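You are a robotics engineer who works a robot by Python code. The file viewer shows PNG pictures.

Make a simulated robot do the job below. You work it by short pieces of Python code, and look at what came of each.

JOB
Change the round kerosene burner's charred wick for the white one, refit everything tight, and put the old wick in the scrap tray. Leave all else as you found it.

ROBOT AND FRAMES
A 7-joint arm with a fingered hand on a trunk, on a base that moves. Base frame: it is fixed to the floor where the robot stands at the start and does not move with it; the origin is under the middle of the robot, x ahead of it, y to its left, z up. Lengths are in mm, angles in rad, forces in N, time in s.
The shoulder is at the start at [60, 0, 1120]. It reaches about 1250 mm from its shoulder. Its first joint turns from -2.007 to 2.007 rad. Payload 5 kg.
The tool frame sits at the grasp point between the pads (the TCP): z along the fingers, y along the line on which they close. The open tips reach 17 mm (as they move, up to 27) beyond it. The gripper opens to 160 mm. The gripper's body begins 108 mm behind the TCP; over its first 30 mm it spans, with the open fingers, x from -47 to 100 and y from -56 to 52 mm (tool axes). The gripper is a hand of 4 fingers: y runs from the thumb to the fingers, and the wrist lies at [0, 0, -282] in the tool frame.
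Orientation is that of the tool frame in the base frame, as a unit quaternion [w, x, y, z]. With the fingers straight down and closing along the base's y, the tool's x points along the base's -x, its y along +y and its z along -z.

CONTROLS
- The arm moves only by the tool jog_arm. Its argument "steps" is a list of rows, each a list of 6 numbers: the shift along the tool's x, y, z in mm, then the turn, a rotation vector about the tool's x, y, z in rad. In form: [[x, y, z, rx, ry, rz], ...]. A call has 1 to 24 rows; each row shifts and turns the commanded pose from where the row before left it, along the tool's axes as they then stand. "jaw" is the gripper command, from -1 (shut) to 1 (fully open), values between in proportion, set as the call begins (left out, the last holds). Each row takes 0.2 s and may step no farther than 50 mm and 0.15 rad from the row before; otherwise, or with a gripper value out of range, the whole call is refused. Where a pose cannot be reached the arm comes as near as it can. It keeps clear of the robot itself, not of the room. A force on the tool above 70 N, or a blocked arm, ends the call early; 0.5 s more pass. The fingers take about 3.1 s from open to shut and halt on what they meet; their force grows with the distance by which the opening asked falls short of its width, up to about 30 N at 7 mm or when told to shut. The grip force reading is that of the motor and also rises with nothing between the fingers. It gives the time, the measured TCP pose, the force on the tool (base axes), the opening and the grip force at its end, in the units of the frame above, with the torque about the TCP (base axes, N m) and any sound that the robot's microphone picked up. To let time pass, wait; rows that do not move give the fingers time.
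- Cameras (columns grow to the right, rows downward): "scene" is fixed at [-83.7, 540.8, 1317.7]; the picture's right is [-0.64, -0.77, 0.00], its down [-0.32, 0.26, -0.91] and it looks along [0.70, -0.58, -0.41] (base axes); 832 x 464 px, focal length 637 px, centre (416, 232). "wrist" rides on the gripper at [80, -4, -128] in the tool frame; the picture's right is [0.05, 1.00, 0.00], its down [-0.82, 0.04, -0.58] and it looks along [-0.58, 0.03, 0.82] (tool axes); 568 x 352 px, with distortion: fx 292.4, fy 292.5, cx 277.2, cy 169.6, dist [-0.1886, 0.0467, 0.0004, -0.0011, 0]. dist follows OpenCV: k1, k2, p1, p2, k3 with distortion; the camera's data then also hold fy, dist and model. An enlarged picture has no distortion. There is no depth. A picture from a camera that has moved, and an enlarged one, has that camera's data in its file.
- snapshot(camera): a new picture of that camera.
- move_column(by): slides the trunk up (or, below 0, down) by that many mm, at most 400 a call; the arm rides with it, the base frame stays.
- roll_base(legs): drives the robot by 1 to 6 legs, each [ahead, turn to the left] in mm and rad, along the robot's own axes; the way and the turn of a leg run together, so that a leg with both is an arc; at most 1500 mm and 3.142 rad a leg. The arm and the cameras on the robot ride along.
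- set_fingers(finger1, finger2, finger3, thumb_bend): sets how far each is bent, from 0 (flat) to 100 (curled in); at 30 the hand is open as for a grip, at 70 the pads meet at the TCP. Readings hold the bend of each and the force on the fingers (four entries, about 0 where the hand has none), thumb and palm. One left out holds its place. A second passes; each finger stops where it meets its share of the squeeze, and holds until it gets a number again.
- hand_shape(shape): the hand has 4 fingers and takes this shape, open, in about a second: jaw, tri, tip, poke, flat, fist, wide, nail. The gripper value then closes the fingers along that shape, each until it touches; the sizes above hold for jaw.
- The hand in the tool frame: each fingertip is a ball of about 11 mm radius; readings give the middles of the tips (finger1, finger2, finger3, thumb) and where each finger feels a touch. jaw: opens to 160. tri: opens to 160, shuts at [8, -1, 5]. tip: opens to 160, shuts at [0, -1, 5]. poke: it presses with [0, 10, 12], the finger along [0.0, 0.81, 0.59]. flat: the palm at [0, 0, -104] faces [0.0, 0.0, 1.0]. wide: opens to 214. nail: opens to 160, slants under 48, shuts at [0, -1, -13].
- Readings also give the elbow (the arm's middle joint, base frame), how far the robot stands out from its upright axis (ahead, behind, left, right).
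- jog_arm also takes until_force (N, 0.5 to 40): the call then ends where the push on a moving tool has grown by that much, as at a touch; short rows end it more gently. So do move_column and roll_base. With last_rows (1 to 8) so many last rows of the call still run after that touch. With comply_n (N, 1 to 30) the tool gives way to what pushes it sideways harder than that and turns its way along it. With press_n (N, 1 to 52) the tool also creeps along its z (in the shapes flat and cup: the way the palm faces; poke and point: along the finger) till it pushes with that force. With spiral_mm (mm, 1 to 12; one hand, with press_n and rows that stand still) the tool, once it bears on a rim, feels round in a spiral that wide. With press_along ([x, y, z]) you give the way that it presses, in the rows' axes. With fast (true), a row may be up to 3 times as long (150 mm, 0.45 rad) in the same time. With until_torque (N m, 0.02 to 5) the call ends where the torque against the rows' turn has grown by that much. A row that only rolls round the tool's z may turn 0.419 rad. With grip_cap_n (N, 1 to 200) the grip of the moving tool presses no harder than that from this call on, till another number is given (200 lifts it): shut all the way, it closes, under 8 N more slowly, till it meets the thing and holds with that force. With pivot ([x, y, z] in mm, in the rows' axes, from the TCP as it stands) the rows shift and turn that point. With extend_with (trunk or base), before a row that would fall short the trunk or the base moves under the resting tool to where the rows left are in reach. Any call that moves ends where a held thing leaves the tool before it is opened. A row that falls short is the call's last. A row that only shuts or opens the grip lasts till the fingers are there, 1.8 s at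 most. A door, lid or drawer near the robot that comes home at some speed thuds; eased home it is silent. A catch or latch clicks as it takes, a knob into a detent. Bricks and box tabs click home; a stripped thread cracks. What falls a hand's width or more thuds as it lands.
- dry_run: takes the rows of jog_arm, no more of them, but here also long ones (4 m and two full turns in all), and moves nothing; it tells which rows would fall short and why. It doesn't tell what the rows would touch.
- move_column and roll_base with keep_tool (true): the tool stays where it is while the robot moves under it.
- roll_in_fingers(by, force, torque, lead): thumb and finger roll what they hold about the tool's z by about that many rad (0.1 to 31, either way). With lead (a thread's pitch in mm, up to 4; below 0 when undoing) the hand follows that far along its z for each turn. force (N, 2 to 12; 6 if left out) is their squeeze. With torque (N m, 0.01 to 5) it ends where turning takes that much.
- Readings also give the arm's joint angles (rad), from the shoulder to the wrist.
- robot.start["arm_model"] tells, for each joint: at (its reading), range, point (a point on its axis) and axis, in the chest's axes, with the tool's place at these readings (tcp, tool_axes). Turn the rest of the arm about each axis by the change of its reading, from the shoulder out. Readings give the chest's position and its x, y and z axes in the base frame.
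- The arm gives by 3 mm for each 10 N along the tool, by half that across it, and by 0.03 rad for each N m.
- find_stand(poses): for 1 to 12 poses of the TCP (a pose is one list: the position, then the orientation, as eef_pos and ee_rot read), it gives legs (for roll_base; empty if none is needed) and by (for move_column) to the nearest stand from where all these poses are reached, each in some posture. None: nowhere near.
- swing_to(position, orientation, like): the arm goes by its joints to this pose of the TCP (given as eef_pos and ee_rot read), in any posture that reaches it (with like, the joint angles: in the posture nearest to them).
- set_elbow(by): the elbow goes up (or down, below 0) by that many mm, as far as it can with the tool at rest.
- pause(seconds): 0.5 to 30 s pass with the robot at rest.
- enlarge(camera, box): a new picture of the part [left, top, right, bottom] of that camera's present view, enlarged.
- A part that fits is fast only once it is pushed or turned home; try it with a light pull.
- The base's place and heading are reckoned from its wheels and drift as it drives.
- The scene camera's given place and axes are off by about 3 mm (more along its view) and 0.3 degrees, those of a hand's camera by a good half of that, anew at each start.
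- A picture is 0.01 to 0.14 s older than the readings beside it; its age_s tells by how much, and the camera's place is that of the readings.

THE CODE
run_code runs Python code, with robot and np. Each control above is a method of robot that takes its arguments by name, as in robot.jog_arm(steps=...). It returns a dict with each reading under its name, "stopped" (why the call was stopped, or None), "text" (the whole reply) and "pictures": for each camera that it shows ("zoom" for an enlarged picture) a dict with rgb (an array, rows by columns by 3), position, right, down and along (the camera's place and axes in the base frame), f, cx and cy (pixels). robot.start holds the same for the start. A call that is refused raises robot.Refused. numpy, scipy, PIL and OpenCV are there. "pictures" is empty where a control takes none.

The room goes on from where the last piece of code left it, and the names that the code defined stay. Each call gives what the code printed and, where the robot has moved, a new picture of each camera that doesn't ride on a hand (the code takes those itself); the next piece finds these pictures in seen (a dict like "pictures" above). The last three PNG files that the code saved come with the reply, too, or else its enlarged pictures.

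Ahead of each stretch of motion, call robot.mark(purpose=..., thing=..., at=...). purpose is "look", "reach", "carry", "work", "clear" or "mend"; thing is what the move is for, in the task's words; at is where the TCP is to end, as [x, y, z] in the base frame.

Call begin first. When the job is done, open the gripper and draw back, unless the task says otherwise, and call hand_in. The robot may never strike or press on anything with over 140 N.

Request:
begin()

```text
The code runs in /workdir/runs/start0.
time: 0.0
eef_pos: [618.8, 156.3, 1079.4]
ee_rot: [0.0, 0.0, 1.0, -0.001]
wrist_force: [0.6, 0.5, -0.2]
moment: [0.01, 0.01, 0.0]
grip_width: 159.9
grasp_force: 0.1
shape: jaw
bend: [30.0, 30.0, 30.0, 30.0]
finger forces: [0.0, 0.0, 0.0, 0.0, 0.0, 0.1]
fingertips: [[30.6, 90.1, 6.5], [-0.5, 89.3, 6.8], [-30.3, 90.2, 7.0], [0.6, -91.8, 4.3]]
joint angles: [-0.094, 0.281, 0.211, 1.904, -0.072, 0.963, -1.232]
elbow: [236.7, 24.2, 1587.3]
trunk travel left (down, up): [-475.0, 515.0]
robot x, y, heading: [4.3, 0.2, -0.002]
stands out: [682.0, 310.0, 350.0, 350.0]
chest position: [0.4, 0.6, 1119.5]
chest axes: [[1.0, 0.0, -0.0001], [0.0, 1.0, -0.0001], [0.0001, 0.0001, 1.0]]
at 0 s; pictures: scene
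```

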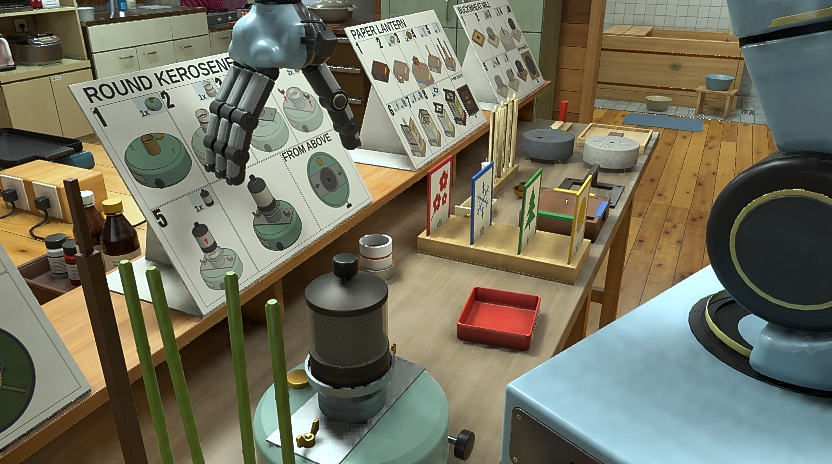

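```python
print(robot.start.keys())
print(robot.start['arm_model'])
from PIL import Image
def sv(p,name,scale=1):
    im=Image.fromarray(p['rgb'].astype('uint8'))
    if scale!=1: im=im.resize((int(im.width*scale),int(im.height*scale)),Image.LANCZOS)
    im.save(name)
r=robot.enlarge(camera='scene',box=[60,50,380,320]); sv(r['pictures']['zoom'],'a.png'); print(r['pictures']['zoom']['rgb'].shape)
r=robot.enlarge(camera='scene',box=[230,230,490,464]); sv(r['pictures']['zoom'],'b.png')
r=robot.snapshot(camera='wrist'); sv(r['pictures']['wrist'],'c.png',2)
print({k:v for k,v in r['pictures']['wrist'].items() if k!='rgb'})
```

```text
dict_keys(['stopped', 'text', 'time', 'eef_pos', 'ee_rot', 'wrist_force', 'moment', 'grip_width', 'grasp_force', 'shape', 'bend', 'finger forces', 'fingertips', 'joint angles', 'elbow', 'trunk travel left (down, up)', 'robot x, y, heading', 'stands out', 'chest position', 'chest axes', 'pictures', 'arm_model'])
{'at': [-0.09442, 0.28082, 0.21084, 1.90346, -0.07226, 0.96429, -1.23238], 'range': [[-1.95477, 1.95477], [-0.31416, 2.70526], [-2.56563, 2.56563], [0.03491, 2.56563], [-2.86234, 2.86234], [-2.00713, 2.00713], [-3.00197, 3.00197]], 'point': [[59.9, -0.1, -99.9], [59.9, -0.1, 0.1], [101.2, 3.8, 144.0], [237.2, 25.7, 468.0], [375.7, 71.1, 419.4], [618.7, 156.3, 240.9], [618.7, 156.3, 170.9]], 'axis': [[0.0001, 0.0001, -1.0], [-0.0942, 0.9956, 0.0001], [0.2759, 0.026, 0.9608], [-0.2923, 0.9545, 0.0581], [0.7754, 0.2722, -0.5698], [-0.332, 0.9433, -0.0012], [0.0006, -0.001, -1.0]], 'slides': [False, False, False, False, False, False, False], 'tcp': [618.9, 156.0, -40.9], 'tool_axes': [[-1.0, 0.0, -0.0006], [0.0, 1.0, -0.001], [0.0006, -0.001, -1.0]]}
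(464, 832, 3)
{'position': array([ 537.2,  150.5, 1207.1]), 'right': array([-0.0523,  0.9987,  0.0016]), 'down': array([0.8153, 0.0417, 0.5776]), 'along': array([ 0.5767,  0.0315, -0.8163]), 'f': 292.4, 'cx': 277.2, 'cy': 169.6, 'fy': 292.5, 'dist': array([-0.1886,  0.0467,  0.0004, -0.0011,  0.    ]), 'model': 'radial', 'age_s': 0.034}
at 0 s; pictures: a.png, b.png, c.png
```

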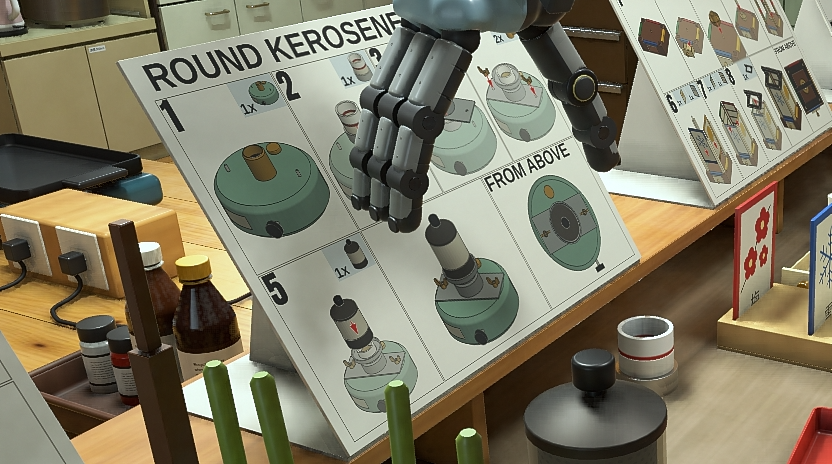

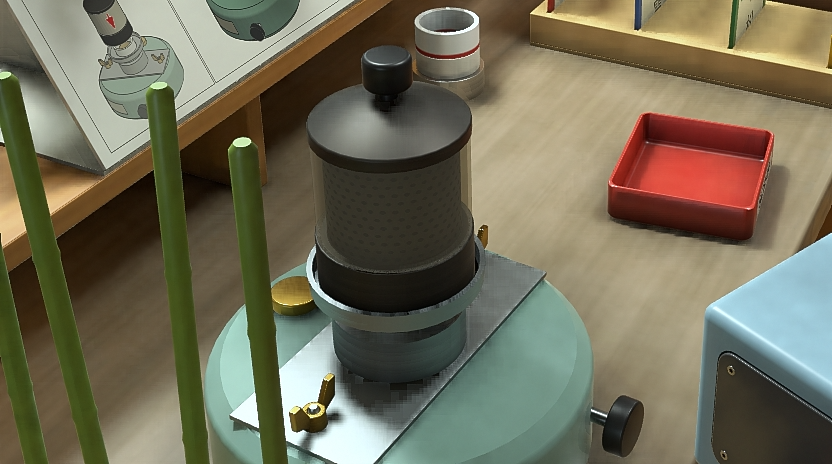

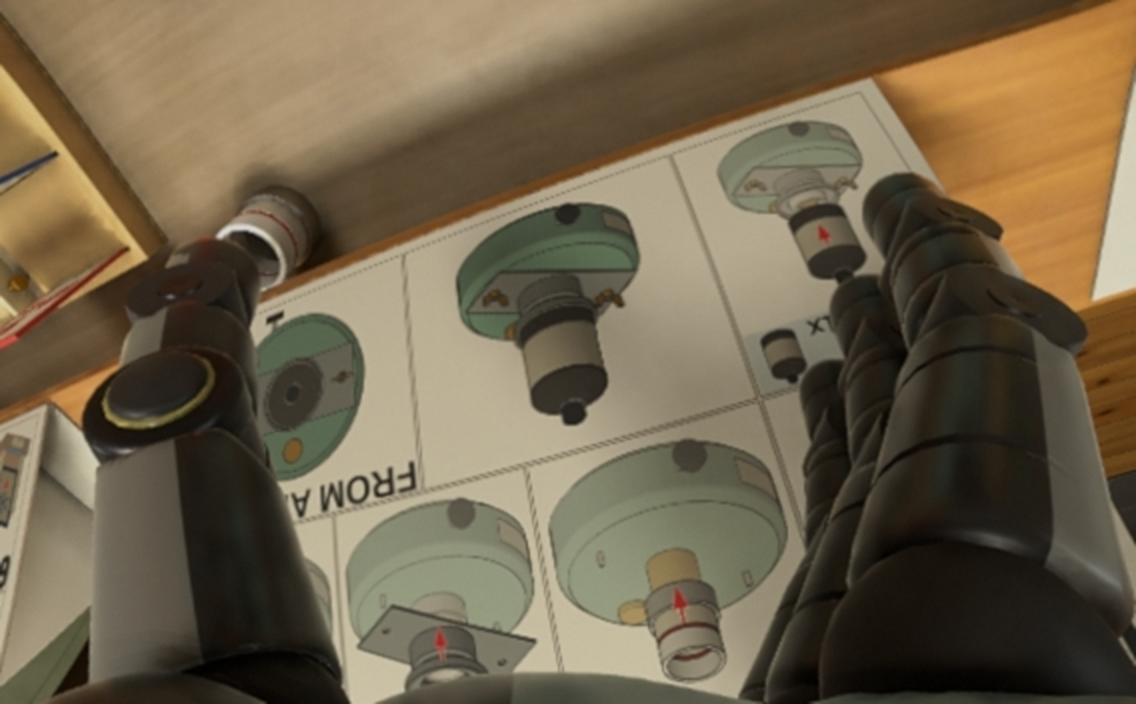

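```python
def zoom(cam,box,name):
    r=robot.enlarge(camera=cam,box=box); p=r['pictures']['zoom']; sv(p,name); return p
p=zoom('wrist',[160,205,420,352],'a.png')
p=zoom('wrist',[210,50,450,215],'b.png')
p=zoom('scene',[230,70,370,220],'c.png')
print({k:v for k,v in robot.start['pictures']['scene'].items() if k!='rgb'})
```

```text
{'position': array([ -83.7,  540.8, 1317.7]), 'right': array([-0.6413, -0.7673,  0.    ]), 'down': array([-0.3154,  0.2636, -0.9116]), 'along': array([ 0.6995, -0.5846, -0.411 ]), 'f': 637.4, 'cx': 416.0, 'cy': 232.0, 'age_s': 0.124}
at 0 s; pictures: a.png, b.png, c.png
```

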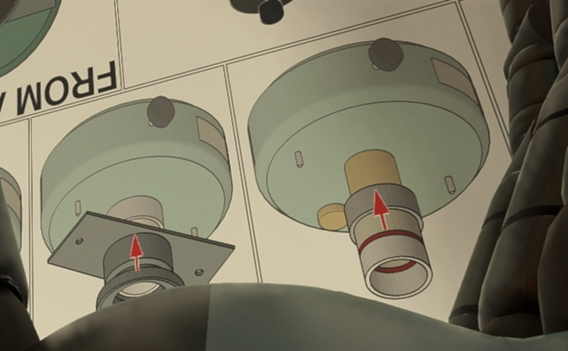

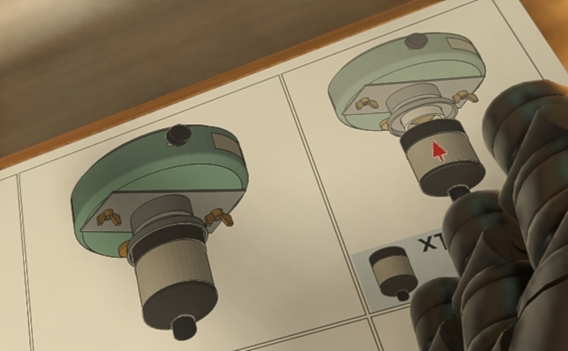

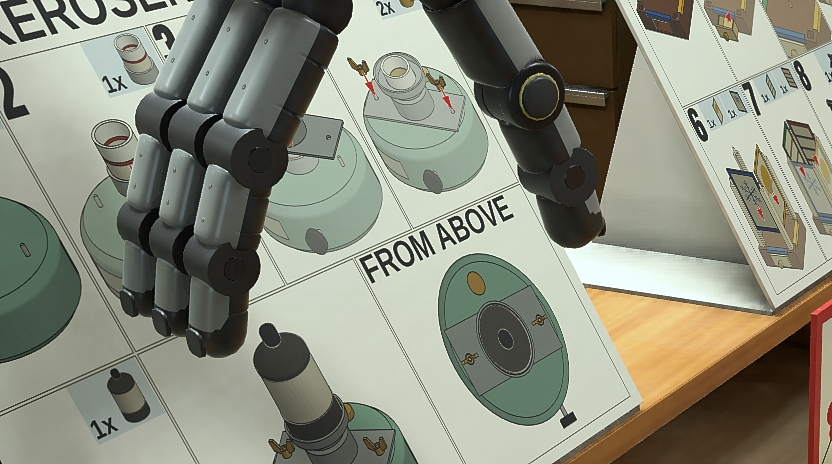

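```python
p=zoom('scene',[250,385,390,464],'a.png')
p=zoom('scene',[320,215,460,295],'b.png')
p=zoom('scene',[290,320,430,400],'c.png')
```

```text
at 0 s; pictures: a.png, b.png, c.png
```

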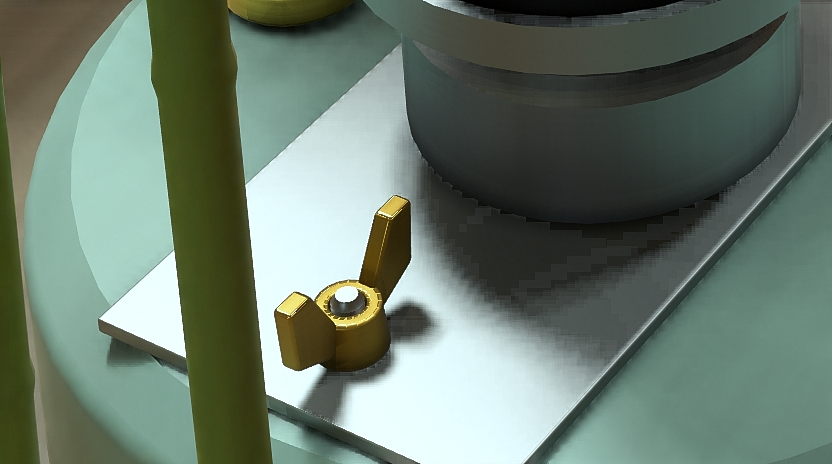

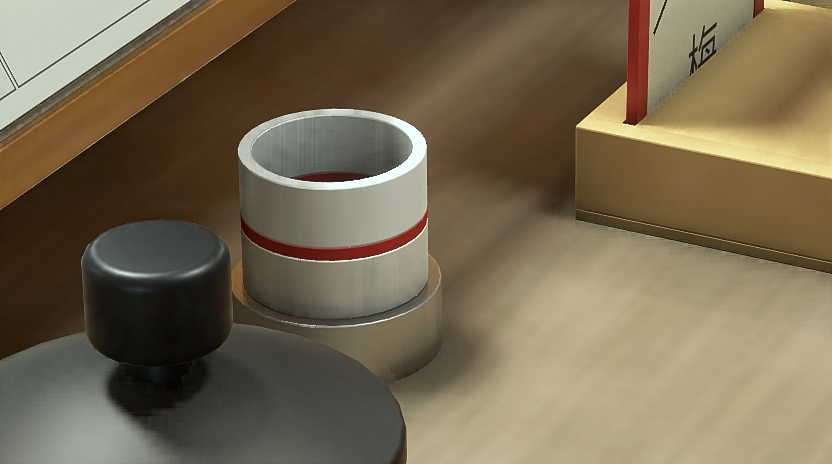

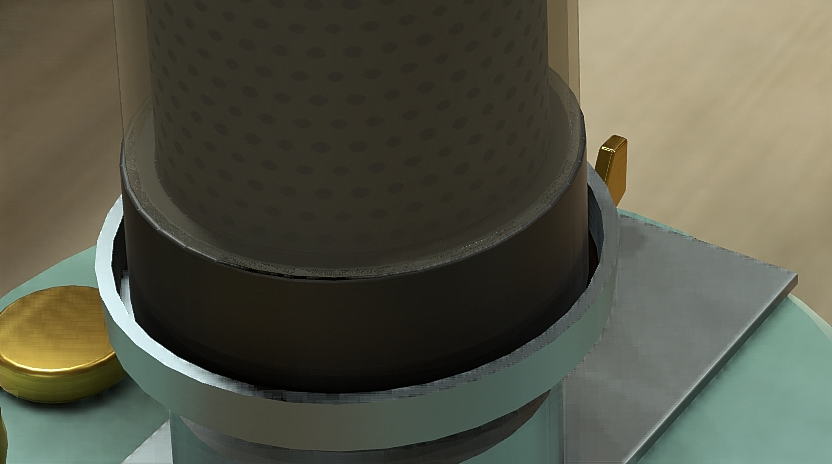

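```python
import cv2
from scipy.spatial.transform import Rotation as Rot
from scipy.optimize import least_squares
np.set_printoptions(precision=2,suppress=True,linewidth=160)
def camR(p):
    M=np.array([p['right'],p['down'],p['along']],float)
    U,S,Vt=np.linalg.svd(M); return U@Vt
def ray(p,u,v):
    fx=p['f']; fy=p.get('fy',fx)
    if p.get('dist') is not None and np.any(np.array(p['dist'])!=0):
        K=np.array([[fx,0,p['cx']],[0,fy,p['cy']],[0,0,1.]])
        xy=cv2.undistortPointsIter(np.array([[[u,v]]],float),K,np.array(p['dist'],float),None,None,(3,100,1e-9))[0,0]
    else: xy=[(u-p['cx'])/fx,(v-p['cy'])/fy]
    d=camR(p).T@np.array([xy[0],xy[1],1.]); return np.array(p['position'],float),d/np.linalg.norm(d)
def proj(p,X):
    X=np.atleast_2d(np.array(X,float)); c=(X-np.array(p['position']))@camR(p).T
    x=c[:,0]/c[:,2]; y=c[:,1]/c[:,2]
    if p.get('dist') is not None:
        k1,k2,p1,p2,k3=p['dist']; r2=x*x+y*y; s=1+k1*r2+k2*r2*r2+k3*r2**3
        x,y=x*s+2*p1*x*y+p2*(r2+2*x*x), y*s+p1*(r2+2*y*y)+2*p2*x*y
    return np.c_[x*p['f']+p['cx'],y*p.get('fy',p['f'])+p['cy']]
def onz(p,u,v,z):
    o,d=ray(p,u,v); return o+d*(z-o[2])/d[2]
def tri(*obs):
    A=np.zeros((3,3));b=np.zeros(3);rs=[]
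    for p,u,v in obs:
        o,d=ray(p,u,v); M=np.eye(3)-np.outer(d,d); A+=M;b+=M@o; rs.append((o,M))
    X=np.linalg.solve(A,b); return X,[round(float(np.linalg.norm(M@(X-o))),2) for o,M in rs]
S0=robot.start['pictures']['scene']
zs_w=zoom('scene',[320,215,460,295],'a.png')
zw_w=zoom('wrist',[70,70,210,160],'b.png')
print({k:v for k,v in zs_w.items() if k!='rgb'}); print({k:v for k,v in zw_w.items() if k!='rgb'})
sv(zw_w,'b.png',2)
```

```text
{'position': array([ -83.7,  540.8, 1317.7]), 'right': array([-0.64, -0.77,  0.  ]), 'down': array([-0.32,  0.26, -0.91]), 'along': array([ 0.7 , -0.58, -0.41]), 'f': 3697.0, 'cx': 566.8, 'cy': 98.6, 'age_s': 0.124}
{'position': array([ 537.2,  150.5, 1207.1]), 'right': array([-0.05,  1.  ,  0.  ]), 'down': array([0.82, 0.04, 0.58]), 'along': array([ 0.58,  0.03, -0.82]), 'f': 992.6, 'cx': 797.6, 'cy': 383.9, 'age_s': 0.034}
at 0 s; pictures: a.png, b.png
```

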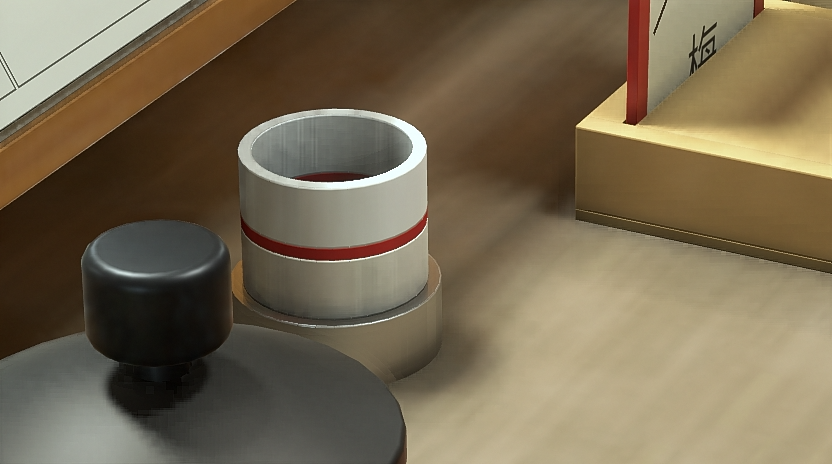

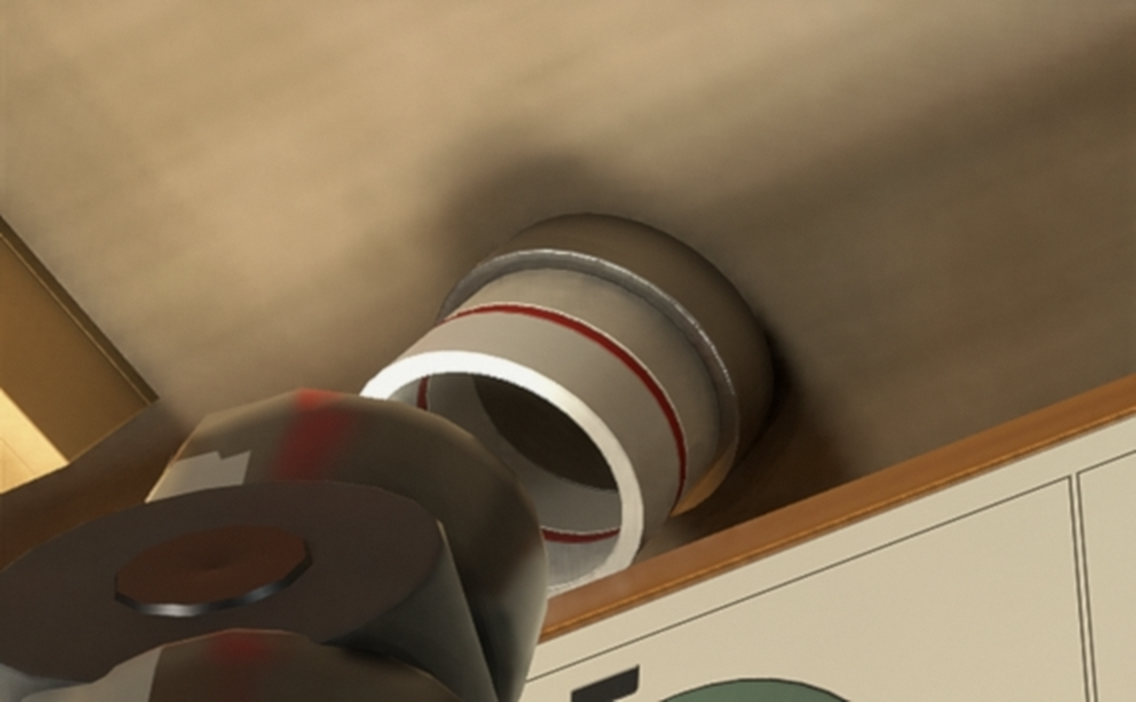

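```python
def circ_res(p,pts,c,r):
    # residual (mm approx -> px) of pts from horizontal circle
    th=np.linspace(0,2*np.pi,1441)
    P=proj(p,np.c_[c[0]+r*np.cos(th),c[1]+r*np.sin(th),np.full_like(th,c[2])])
    out=[]
    for q in pts:
        d=np.linalg.norm(P-q,axis=1); i=min(max(d.argmin(),1),1439)
        t=P[i+1]-P[i-1]; t/=np.linalg.norm(t); out.append(t[0]*(q[1]-P[i,1])-t[1]*(q[0]-P[i,0]))
    return np.array(out)
def fitc(obs,x0,z=None,r=None):
    def f(x):
        c=[x[0],x[1],x[2] if z is None else z]; rr=x[3] if r is None else r
        return np.concatenate([circ_res(p,np.array(pts,float),c,rr) for p,pts in obs])
    s=least_squares(f,x0,diff_step=None,x_scale=1.); x=s.x.copy()
    if z is not None:x[2]=z
    if r is not None:x[3]=r
    return x,np.round(s.fun,1)
X,e=tri((zs_w,332,149),(zw_w,500/2,472/2)); print(X,e)
so=[(238,152),(332,108.5),(427,146),(332,190),(280,115),(390,116),(270,181),(400,175)]
wo=np.array([(360,394),(400,361),(460,350),(530,367),(590,411),(630,466),(643,520),(630,563)])/2
print(fitc([(zs_w,so),(zw_w,wo)],[*X,27]))
print(tri((zs_w,576,219),(zw_w,160/2,399/2)))
print(tri((zs_w,576,126),(zw_w,67/2,463/2)))
```

```text
[730.7  -53.54 848.93] [4.45, 4.45]
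(array([734.88, -57.36, 846.32,  28.81]), array([ 14.8,  -2.3, -15.6,   4.4,   3.5,  -7.5,   9.2,  -3.1,   9.7,   7.5,   4.5,   1. ,  -4.1,  -7.8, -10.3, -10.8]))
(array([ 750.03, -164.61,  783.84]), [3.99, 3.99])
(array([ 748.88, -163.68,  818.38]), [4.14, 4.14])
at 0 s; pictures: none, as the robot has not moved
```

```python
zb=zoom('scene',[230,230,490,464],'b.png')
for z in [850,860,870,880,890]:
    c=onz(zb,398,345,z); 
    print(z,c,'stud1',onz(zb,314,410,z+10),'plate',onz(zb,230,415,z),onz(zb,546,272,z),onz(zb,376,462,z))
    o,d=ray(zb,386,57); t=np.dot(c[:2]-o[:2],d[:2])/np.dot(d[:2],d[:2]); print('   knob',o+t*d, 'dist',t, 'knob dia',50/zb['f']*t,'chim dia',165/zb['f']*t)
print('tray',[onz(zb,u,v,785) for u,v in [(609,216),(751,240),(771,165)]],[onz(zb,u,v,815) for u,v in [(609,183),(755,208),(774,131),(643,112)]])
print('table edge',[onz(S0,u,v,785) for u,v in [(590,290),(555,350),(660,130)]])
print('shelf edge',[onz(S0,u,v,860) for u,v in [(200,330),(400,185),(0,490)]])
print('sticks', [[onz(S0,u,v,z) for z in (950,1000,1050,1100)] for u,v in [(273,302),(231,275),(152,270),(125,263),(72,180)]])
zoom('scene',[0,150,416,464],'a.png');zoom('scene',[416,100,700,380],'c.png');
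```

```text
850 [400.28 231.   850.  ] stud1 [375.55 299.79 860.  ] plate [410.54 330.19 850.  ] [398.43 122.69 850.  ] [333.81 290.08 850.  ]
   knob [ 399.44  229.7  1031.27] dist 642.065829379141 knob dia 25.4001831386637 chim dia 83.8206043575902
860 [389.93 237.63 860.  ] stud1 [365.52 305.06 870.  ] plate [399.98 334.69 860.  ] [388.12 131.63 860.  ] [324.89 295.45 860.  ]
   knob [ 389.11  236.35 1037.4 ] dist 628.3376739508934 knob dia 24.85709604996018 chim dia 82.02841696486858
870 [379.58 244.25 870.  ] stud1 [355.48 310.33 880.  ] plate [389.41 339.19 870.  ] [377.81 140.57 870.  ] [315.96 300.81 870.  ]
   knob [ 378.78  243.01 1043.52] dist 614.6095185226457 knob dia 24.314008961256654 chim dia 80.23622957214694
880 [369.24 250.87 880.  ] stud1 [345.45 315.59 890.  ] plate [378.84 343.7  880.  ] [367.5  149.51 880.  ] [307.03 306.17 880.  ]
   knob [ 368.45  249.66 1049.65] dist 600.881363094398 knob dia 23.77092187255313 chim dia 78.44404217942532
890 [358.89 257.5  890.  ] stud1 [335.42 320.86 900.  ] plate [368.27 348.2  890.  ] [357.19 158.45 890.  ] [298.11 311.53 890.  ]
   knob [ 358.12  256.31 1055.77] dist 587.1532076661504 knob dia 23.22783478384961 chim dia 76.6518547867037
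tray [array([487.77, -16.68, 785.  ]), array([399.23, -74.5 , 785.  ]), array([ 457.45, -165.72,  785.  ])] [array([487.02, -14.88, 815.  ]), array([396.24, -72.06, 815.  ]), array([ 458.85, -167.37,  815.  ]), array([ 547.27, -109.52,  815.  ])]
table edge [array([ 450.89, -289.64,  785.  ]), array([ 376.84, -105.22,  785.  ]), array([  929.82, -1308.58,   785.  ])]
shelf edge [array([637.34, 304.92, 860.  ]), array([ 899.89, -237.7 ,  860.  ]), array([497.43, 554.22, 860.  ])]
sticks [[array([498.07, 264.91, 950.  ]), array([ 418.96,  302.43, 1000.  ]), array([ 339.85,  339.94, 1050.  ]), array([ 260.74,  377.46, 1100.  ])], [array([588.89, 273.02, 950.  ]), array([ 497.43,  309.43, 1000.  ]), array([ 405.97,  345.84, 1050.  ]), array([ 314.51,  382.26, 1100.  ])], [array([663.98, 342.41, 950.  ]), array([ 562.31,  369.39, 1000.  ]), array([ 460.64,  396.36, 1050.  ]), array([ 358.97,  423.34, 1100.  ])], [array([705.15, 361.96, 950.  ]), array([ 597.88,  386.28, 1000.  ]), array([ 490.61,  410.59, 1050.  ]), array([ 383.35,  434.91, 1100.  ])], [array([1086.4 ,  331.09,  950.  ]), array([ 927.29,  359.61, 1000.  ]), array([ 768.18,  388.12, 1050.  ]), array([ 609.07,  416.64, 1100.  ])]]
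at 0 s; pictures: b.png, a.png, c.png
```

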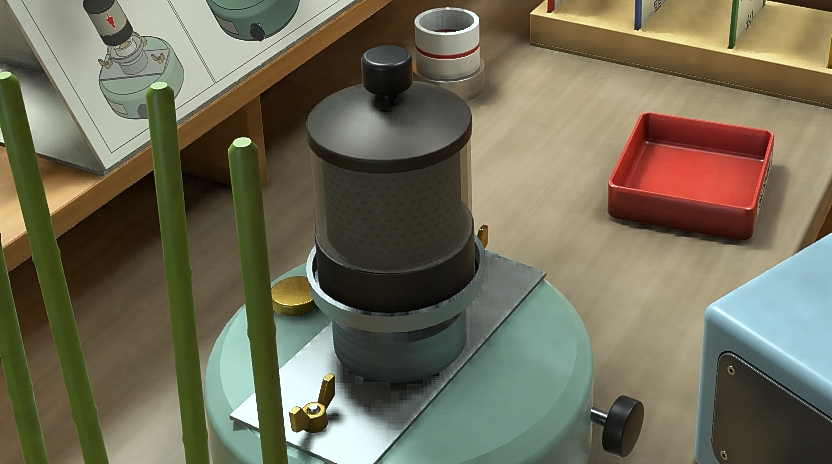

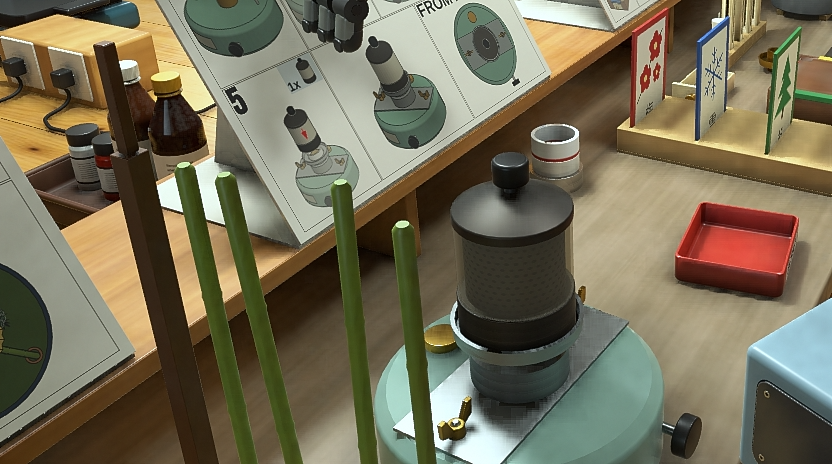

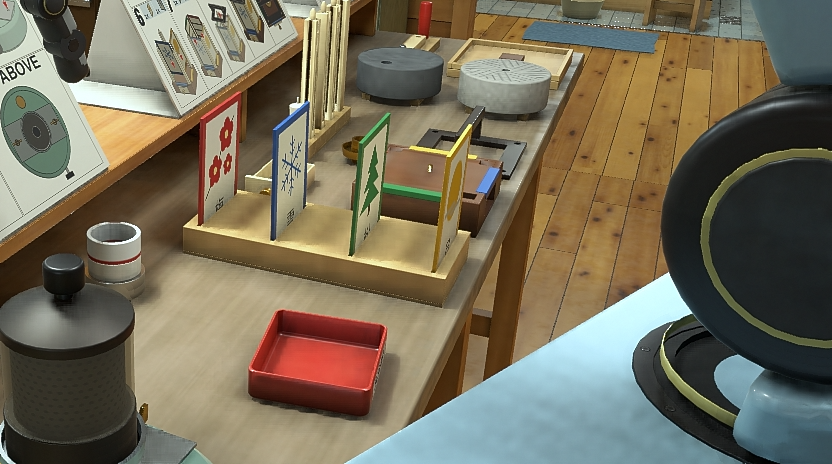

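```python
W0=robot.snapshot(camera='wrist')['pictures']['wrist']
print('sheet BL',tri((S0,203,316),(W0,872/2,78/2)))
BL=tri((S0,203,316),(W0,872/2,78/2))[0]
print('sheet BR',onz(S0,372,203,BL[2]))
u_in=np.array([0.909,0.417,0]); u_al=np.array([-0.417,0.909,0])
o,d=ray(S0,68,84); t=np.dot(BL-o,u_al)/np.dot(d,u_al); print('sheet TL',o+t*d)
last=robot.start
def RQ(q): return Rot.from_quat([q[1],q[2],q[3],q[0]]).as_matrix()
def QR(R):
    q=Rot.from_matrix(R).as_quat(); return [float(q[3]),float(q[0]),float(q[1]),float(q[2])]
def Rdown(adeg):
    a=np.radians(adeg); x=np.array([np.cos(a),np.sin(a),0]); z=np.array([0,0,-1.]); return np.c_[x,np.cross(z,x),z]
def cur(): return np.array(last['eef_pos'],float),RQ(last['ee_rot'])
def yaw_of(R): return np.degrees(np.arctan2(R[1,0],R[0,0]))%360
def to_rows(p0,R0,poses):
    rows=[]
    for p,R in poses:
        rows.append([float(v) for v in np.r_[R0.T@(np.array(p)-p0),Rot.from_matrix(R0.T@R).as_rotvec()]]); p0,R0=np.array(p,float),R
    return rows
def plan(wps,R1=None,vmax=42,wmax=0.13,rnd=40,start=None,nmin=1,rot_span=(0,1)):
    p0,R0=start if start is not None else cur()
    if R1 is None: R1=R0
    P=[p0]+[np.array(w,float) for w in wps]
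    pts=[P[0]]
    for i in range(1,len(P)-1):
        a,b,c=P[i-1],P[i],P[i+1]
        la=np.linalg.norm(b-a); lc=np.linalg.norm(c-b)
        ra=min(rnd,la*0.5); rc=min(rnd,lc*0.5)
        s=b+(a-b)/max(la,1e-9)*ra; e=b+(c-b)/max(lc,1e-9)*rc
        for t in np.linspace(0,1,15): pts.append((1-t)**2*s+2*t*(1-t)*b+t*t*e)
    pts.append(P[-1]); pts=np.array(pts)
    L=np.r_[0,np.cumsum(np.linalg.norm(np.diff(pts,axis=0),axis=1))]
    rv=Rot.from_matrix(R0.T@R1).as_rotvec()
    for n in range(nmin,200):
        w=np.minimum(1,np.minimum(np.arange(1,n+1),np.arange(n,0,-1))/2.6); s=np.cumsum(w)/w.sum()
        sr=np.clip((s-rot_span[0])/(rot_span[1]-rot_span[0]),0,1)
        if np.max(np.diff(np.r_[0,s]))*L[-1]<=vmax and np.max(np.diff(np.r_[0,sr]))*np.linalg.norm(rv)<=wmax: break
    poses=[(np.array([np.interp(k*L[-1],L,pts[:,j]) for j in range(3)]),R0@Rot.from_rotvec(rv*kr).as_matrix()) for k,kr in zip(s,sr)]
    return to_rows(p0,R0,poses)
def show(r):
    p=np.array(r['eef_pos']);R=RQ(r['ee_rot'])
    print('t',r['time'],'pos',p,'yaw %.1f'%yaw_of(R),'z',np.round(R[:,2],4).tolist(),'F',r['wrist_force'],'M',r['moment'],'w',r['grip_width'],'gf',r['grasp_force'],'stop',r['stopped'])
    print('   ff',r['finger forces'],'tips',r['fingertips'],'q',r['joint angles'])
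def jog(rows,**k):
    global last
    for i in range(0,len(rows),24):
        last=robot.jog_arm(steps=rows[i:i+24],**k); show(last)
        extra=[l for l in last['text'].split('\n') if l.split(':')[0] not in KNOWN]
        if extra: print('   >>',extra)
        if last['stopped']: break
    return last
KNOWN=set(robot.start.keys())
def jw(w): return float(np.clip(w/80.-1,-1,1))
rows=plan([(560,180,1150),(385,241,1130)],Rdown(235)); print(len(rows))
print(robot.dry_run(steps=rows)['text'])
```

```text
sheet BL (array([576.18, 316.44, 913.79]), [2.62, 2.62])
sheet BR [744.89 -53.38 913.79]
sheet TL [ 713.92  379.63 1176.09]
10
every row is in reach
fingertips at the last pose, as now bent (base frame): [[294.0, 268.0, 1122.0], [311.0, 292.0, 1122.0], [329.0, 317.0, 1123.0], [460.0, 188.0, 1126.0]]
at 0 s; pictures: scene
```

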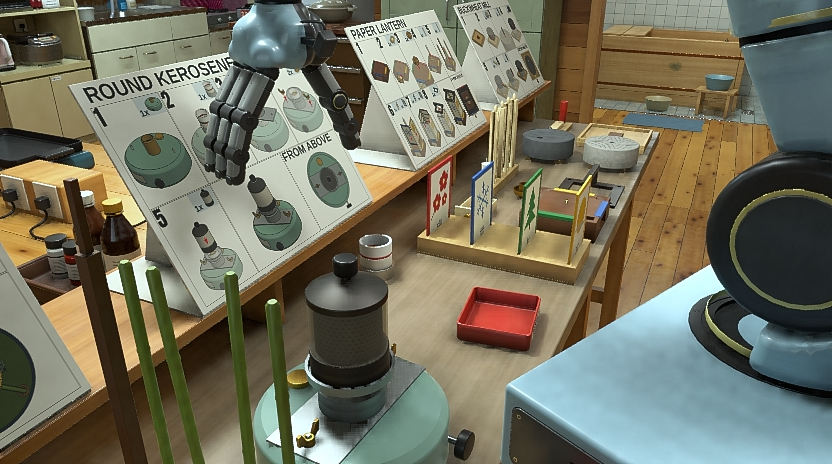

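```python
robot.mark(purpose='reach',thing='chimney knob',at=[385,241,1030])
jog(plan([(540,190,1135),(385,241,1125)],Rdown(235)),jaw=jw(80))
def wsnap(name='w.png',scale=2):
    p=robot.snapshot(camera='wrist')['pictures']['wrist']
    if name: sv(p,name,scale)
    return p
W1=wsnap(); P1=last
```

```text
t 2.5 pos [ 382.5  240.  1123.7] yaw 234.8 z [0.0054, -0.0017, -1.0] F [0.3, 0.0, -1.2] M [0.0, -0.03, 0.0] w 78.0 gf 0.1 stop None
   ff [0.0, 0.1, 0.1, 0.1, 0.0, 0.1] tips [[30.4, 50.1, 4.9], [0.0, 49.9, 6.3], [-29.7, 49.6, 6.1], [-0.1, -51.6, 4.7]] q [-0.206, -0.113, 0.405, 2.25, 0.049, 0.993, -1.946]
   >> ["joints allow a turn about the tool's z of: [5.061, -1.047]"]
at 2 s; pictures: scene, w.png
```

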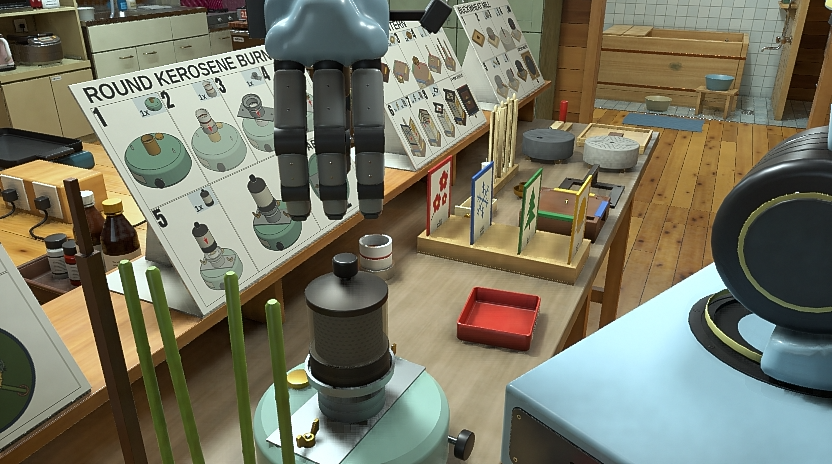

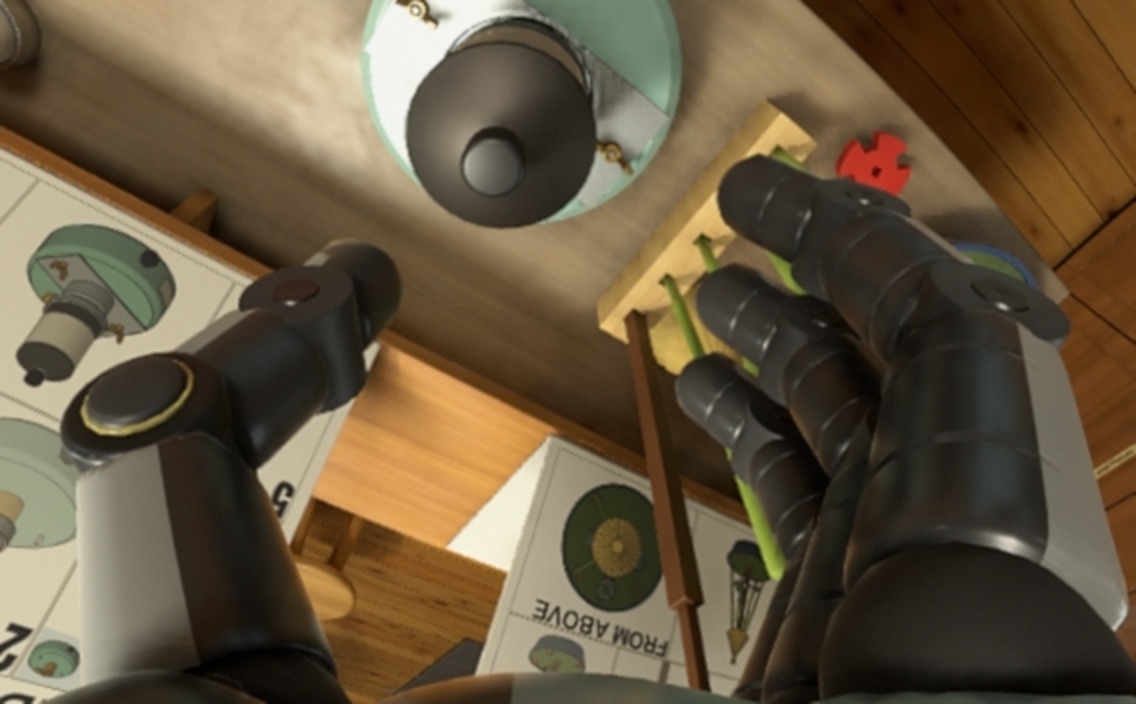

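```python
KNOWN.add("joints allow a turn about the tool's z of")
z1a=zoom('wrist',[170,0,360,118],'a.png'); sv(z1a,'a.png',2)
z1b=zoom('wrist',[270,45,350,95],'b.png'); sv(z1b,'b.png',2)
z1c=zoom('wrist',[175,0,255,50],'c.png'); sv(z1c,'c.png',2)
S1=seen['scene']
```

```text
at 2 s; pictures: a.png, b.png, c.png
```

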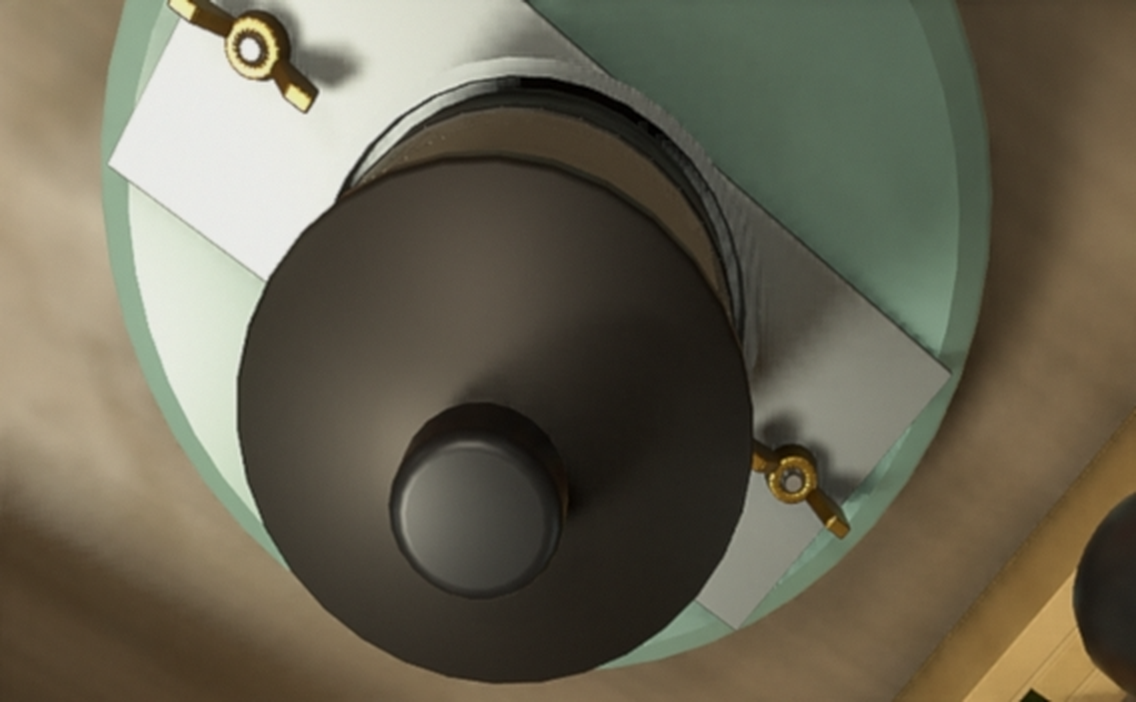

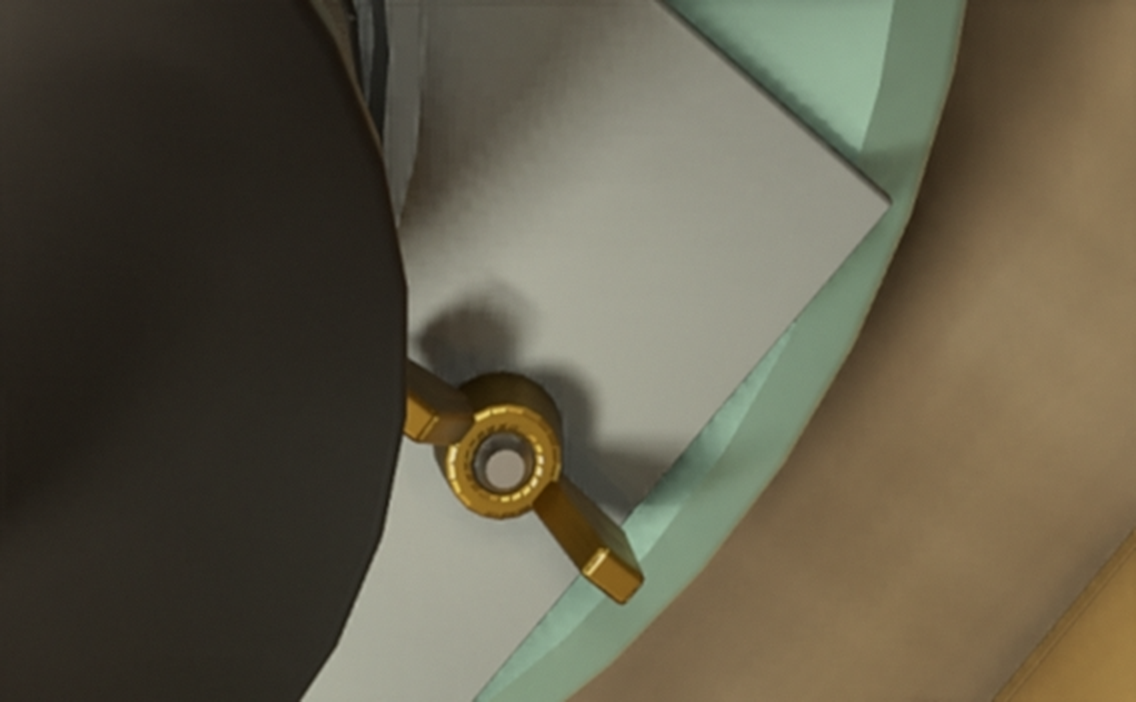

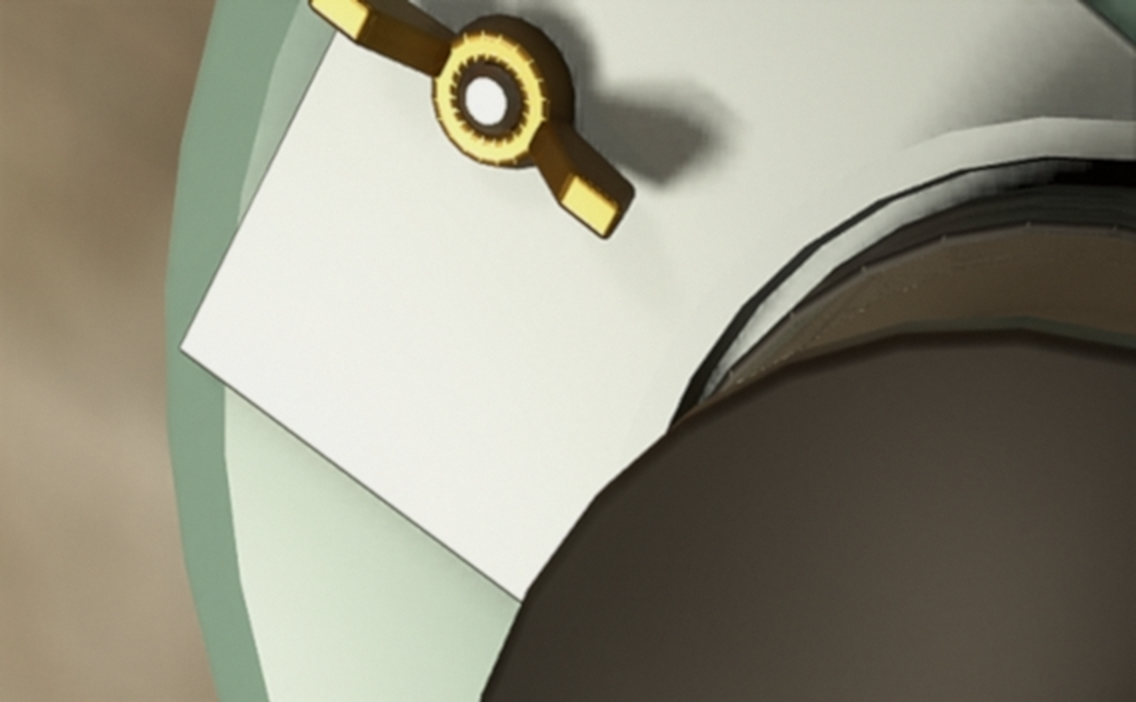

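```python
zoom('scene',[110,75,290,195],'a.png')
zs_k=zoom('scene',[280,240,420,320],'b.png')
zs_n=zoom('scene',[250,385,390,464],'c.png')
```

```text
at 2 s; pictures: a.png, b.png, c.png
```

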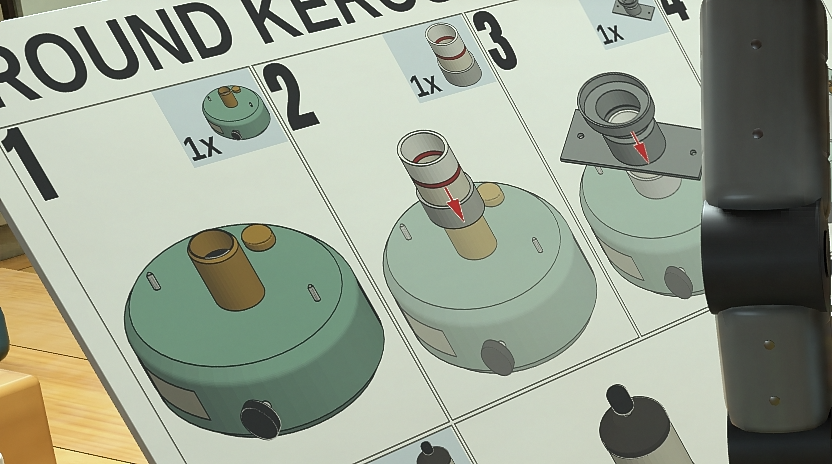

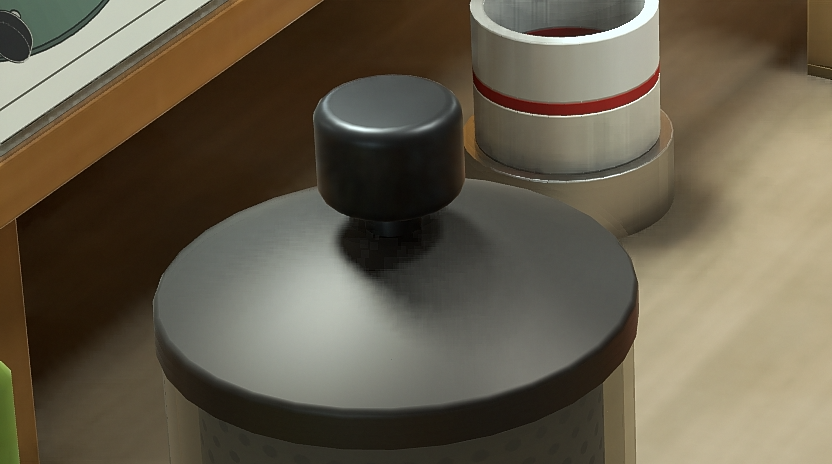

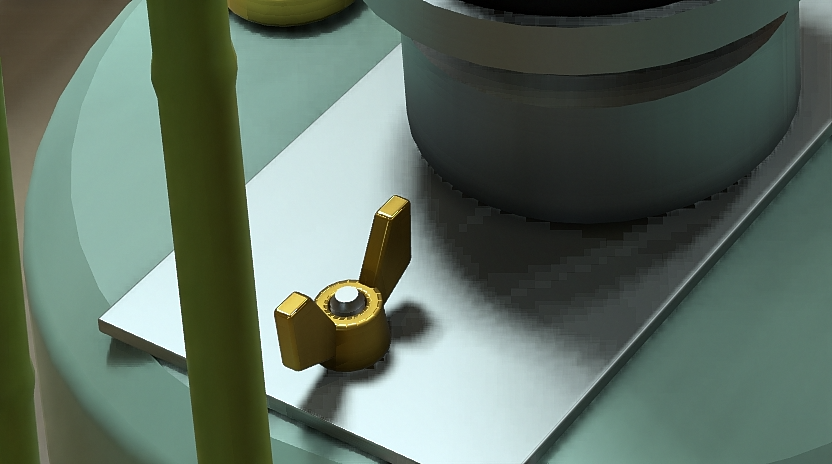

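```python
zs_c=zoom('scene',[290,320,430,400],'c.png')
print('stud1',tri((zs_n,346.5,294.5),(z1b,504/2,468/2)))
print('wing1 outer',tri((zs_n,292,304),(z1b,612/2,575/2)))
print('cornerA',tri((zs_n,99,319),(z1a,738/2,630/2)))
print('knob',tri((zs_k,389,103),(z1a,477/2,516/2)))
print('wing2 outer',tri((zs_c,612,143),(z1c,340/2,15/2)))
print('brown step',tri((S0,87,255),(W1,686/2,602/2)))
print('green top',tri((S0,125,263),(W1,775/2,572/2)))
zp=tri((zs_n,99,319),(z1a,738/2,630/2))[0][2]
print('plate corners',[onz(z1a,u/2,v/2,zp) for u,v in [(738,630),(951,374),(108,163)]], onz(zs_c,797,272,zp))
zst=tri((zs_n,346.5,294.5),(z1b,504/2,468/2))[0][2]
print('stud2',onz(z1c,486/2,101/2,zst),'wing2 inner',onz(z1c,590/2,206/2,zst+8))
print('rack',[onz(W1,u/2,v/2,810) for u,v in [(778,113),(605,325),(778,152),(703,240),(668,280),(637,315)]])
```

```text
stud1 (array([374.88, 298.01, 860.81]), [2.32, 2.32])
wing1 outer (array([369.92, 311.03, 869.63]), [2.29, 2.29])
cornerA (array([408.63, 329.18, 849.83]), [2.13, 2.13])
knob (array([ 402.93,  224.22, 1028.41]), [2.39, 2.39])
wing2 outer (array([436.28, 138.06, 869.18]), [2.88, 2.88])
brown step (array([ 432.85,  449.76, 1091.99]), [0.68, 0.68])
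green top (array([ 380.74,  435.24, 1100.67]), [0.54, 0.54])
plate corners [array([407.14, 327.44, 849.83]), array([327.16, 296.72, 849.83]), array([474.72, 147.87, 849.83])] [398.92 122.09 849.83]
stud2 [428.78 148.73 860.81] wing2 inner [424.01 161.9  868.81]
rack [array([251.19, 347.37, 810.  ]), array([460.45, 446.66, 810.  ]), array([263. , 376.3, 810. ]), array([347.8 , 415.42, 810.  ]), array([390.42, 434.62, 810.  ]), array([430.49, 452.5 , 810.  ])]
at 2 s; pictures: c.png
```

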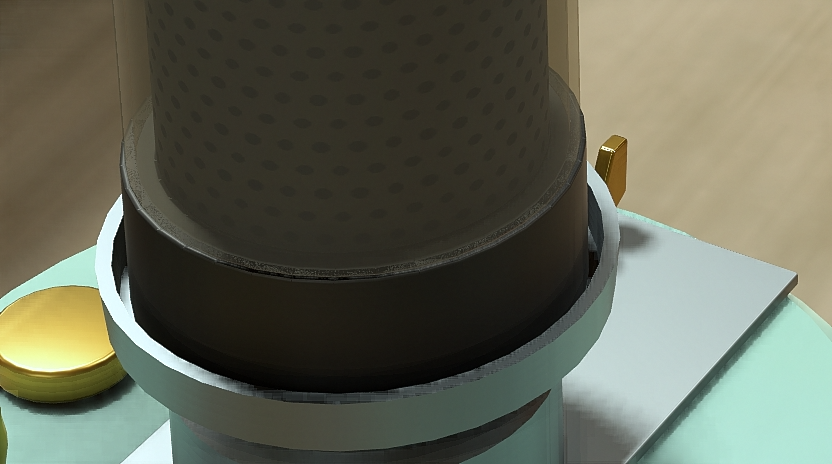

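```python
kn=onz(z1a,477/2,516/2,1028.4); print(kn)
robot.mark(purpose='reach',thing='chimney knob',at=[401.5,222.5,1024])
jog(plan([(401.5,222.5,1070),(401.5,222.5,1024)],Rdown(235),vmax=30,rnd=25),jaw=jw(52))
W2=wsnap(); P2=last
z2a=zoom('wrist',[190,0,370,112],'a.png'); sv(z2a,'a.png',2)
zs2=zoom('scene',[280,220,420,300],'b.png')
```

```text
[ 401.18  222.4  1028.4 ]
t 4.2 pos [ 403.   223.9 1025.3] yaw 235.4 z [-0.0026, -0.0036, -1.0] F [0.3, 0.5, 0.1] M [0.0, -0.02, -0.01] w 51.5 gf 0.0 stop None
   ff [0.0, 0.1, 0.1, 0.1, 0.0, 0.1] tips [[30.1, 35.5, 6.1], [-0.4, 36.2, 6.1], [-30.3, 36.4, 6.0], [0.7, -38.3, 3.8]] q [-0.197, 0.051, 0.389, 2.353, -0.03, 0.745, -1.93]
at 4 s; pictures: scene, w.png, a.png, b.png
```

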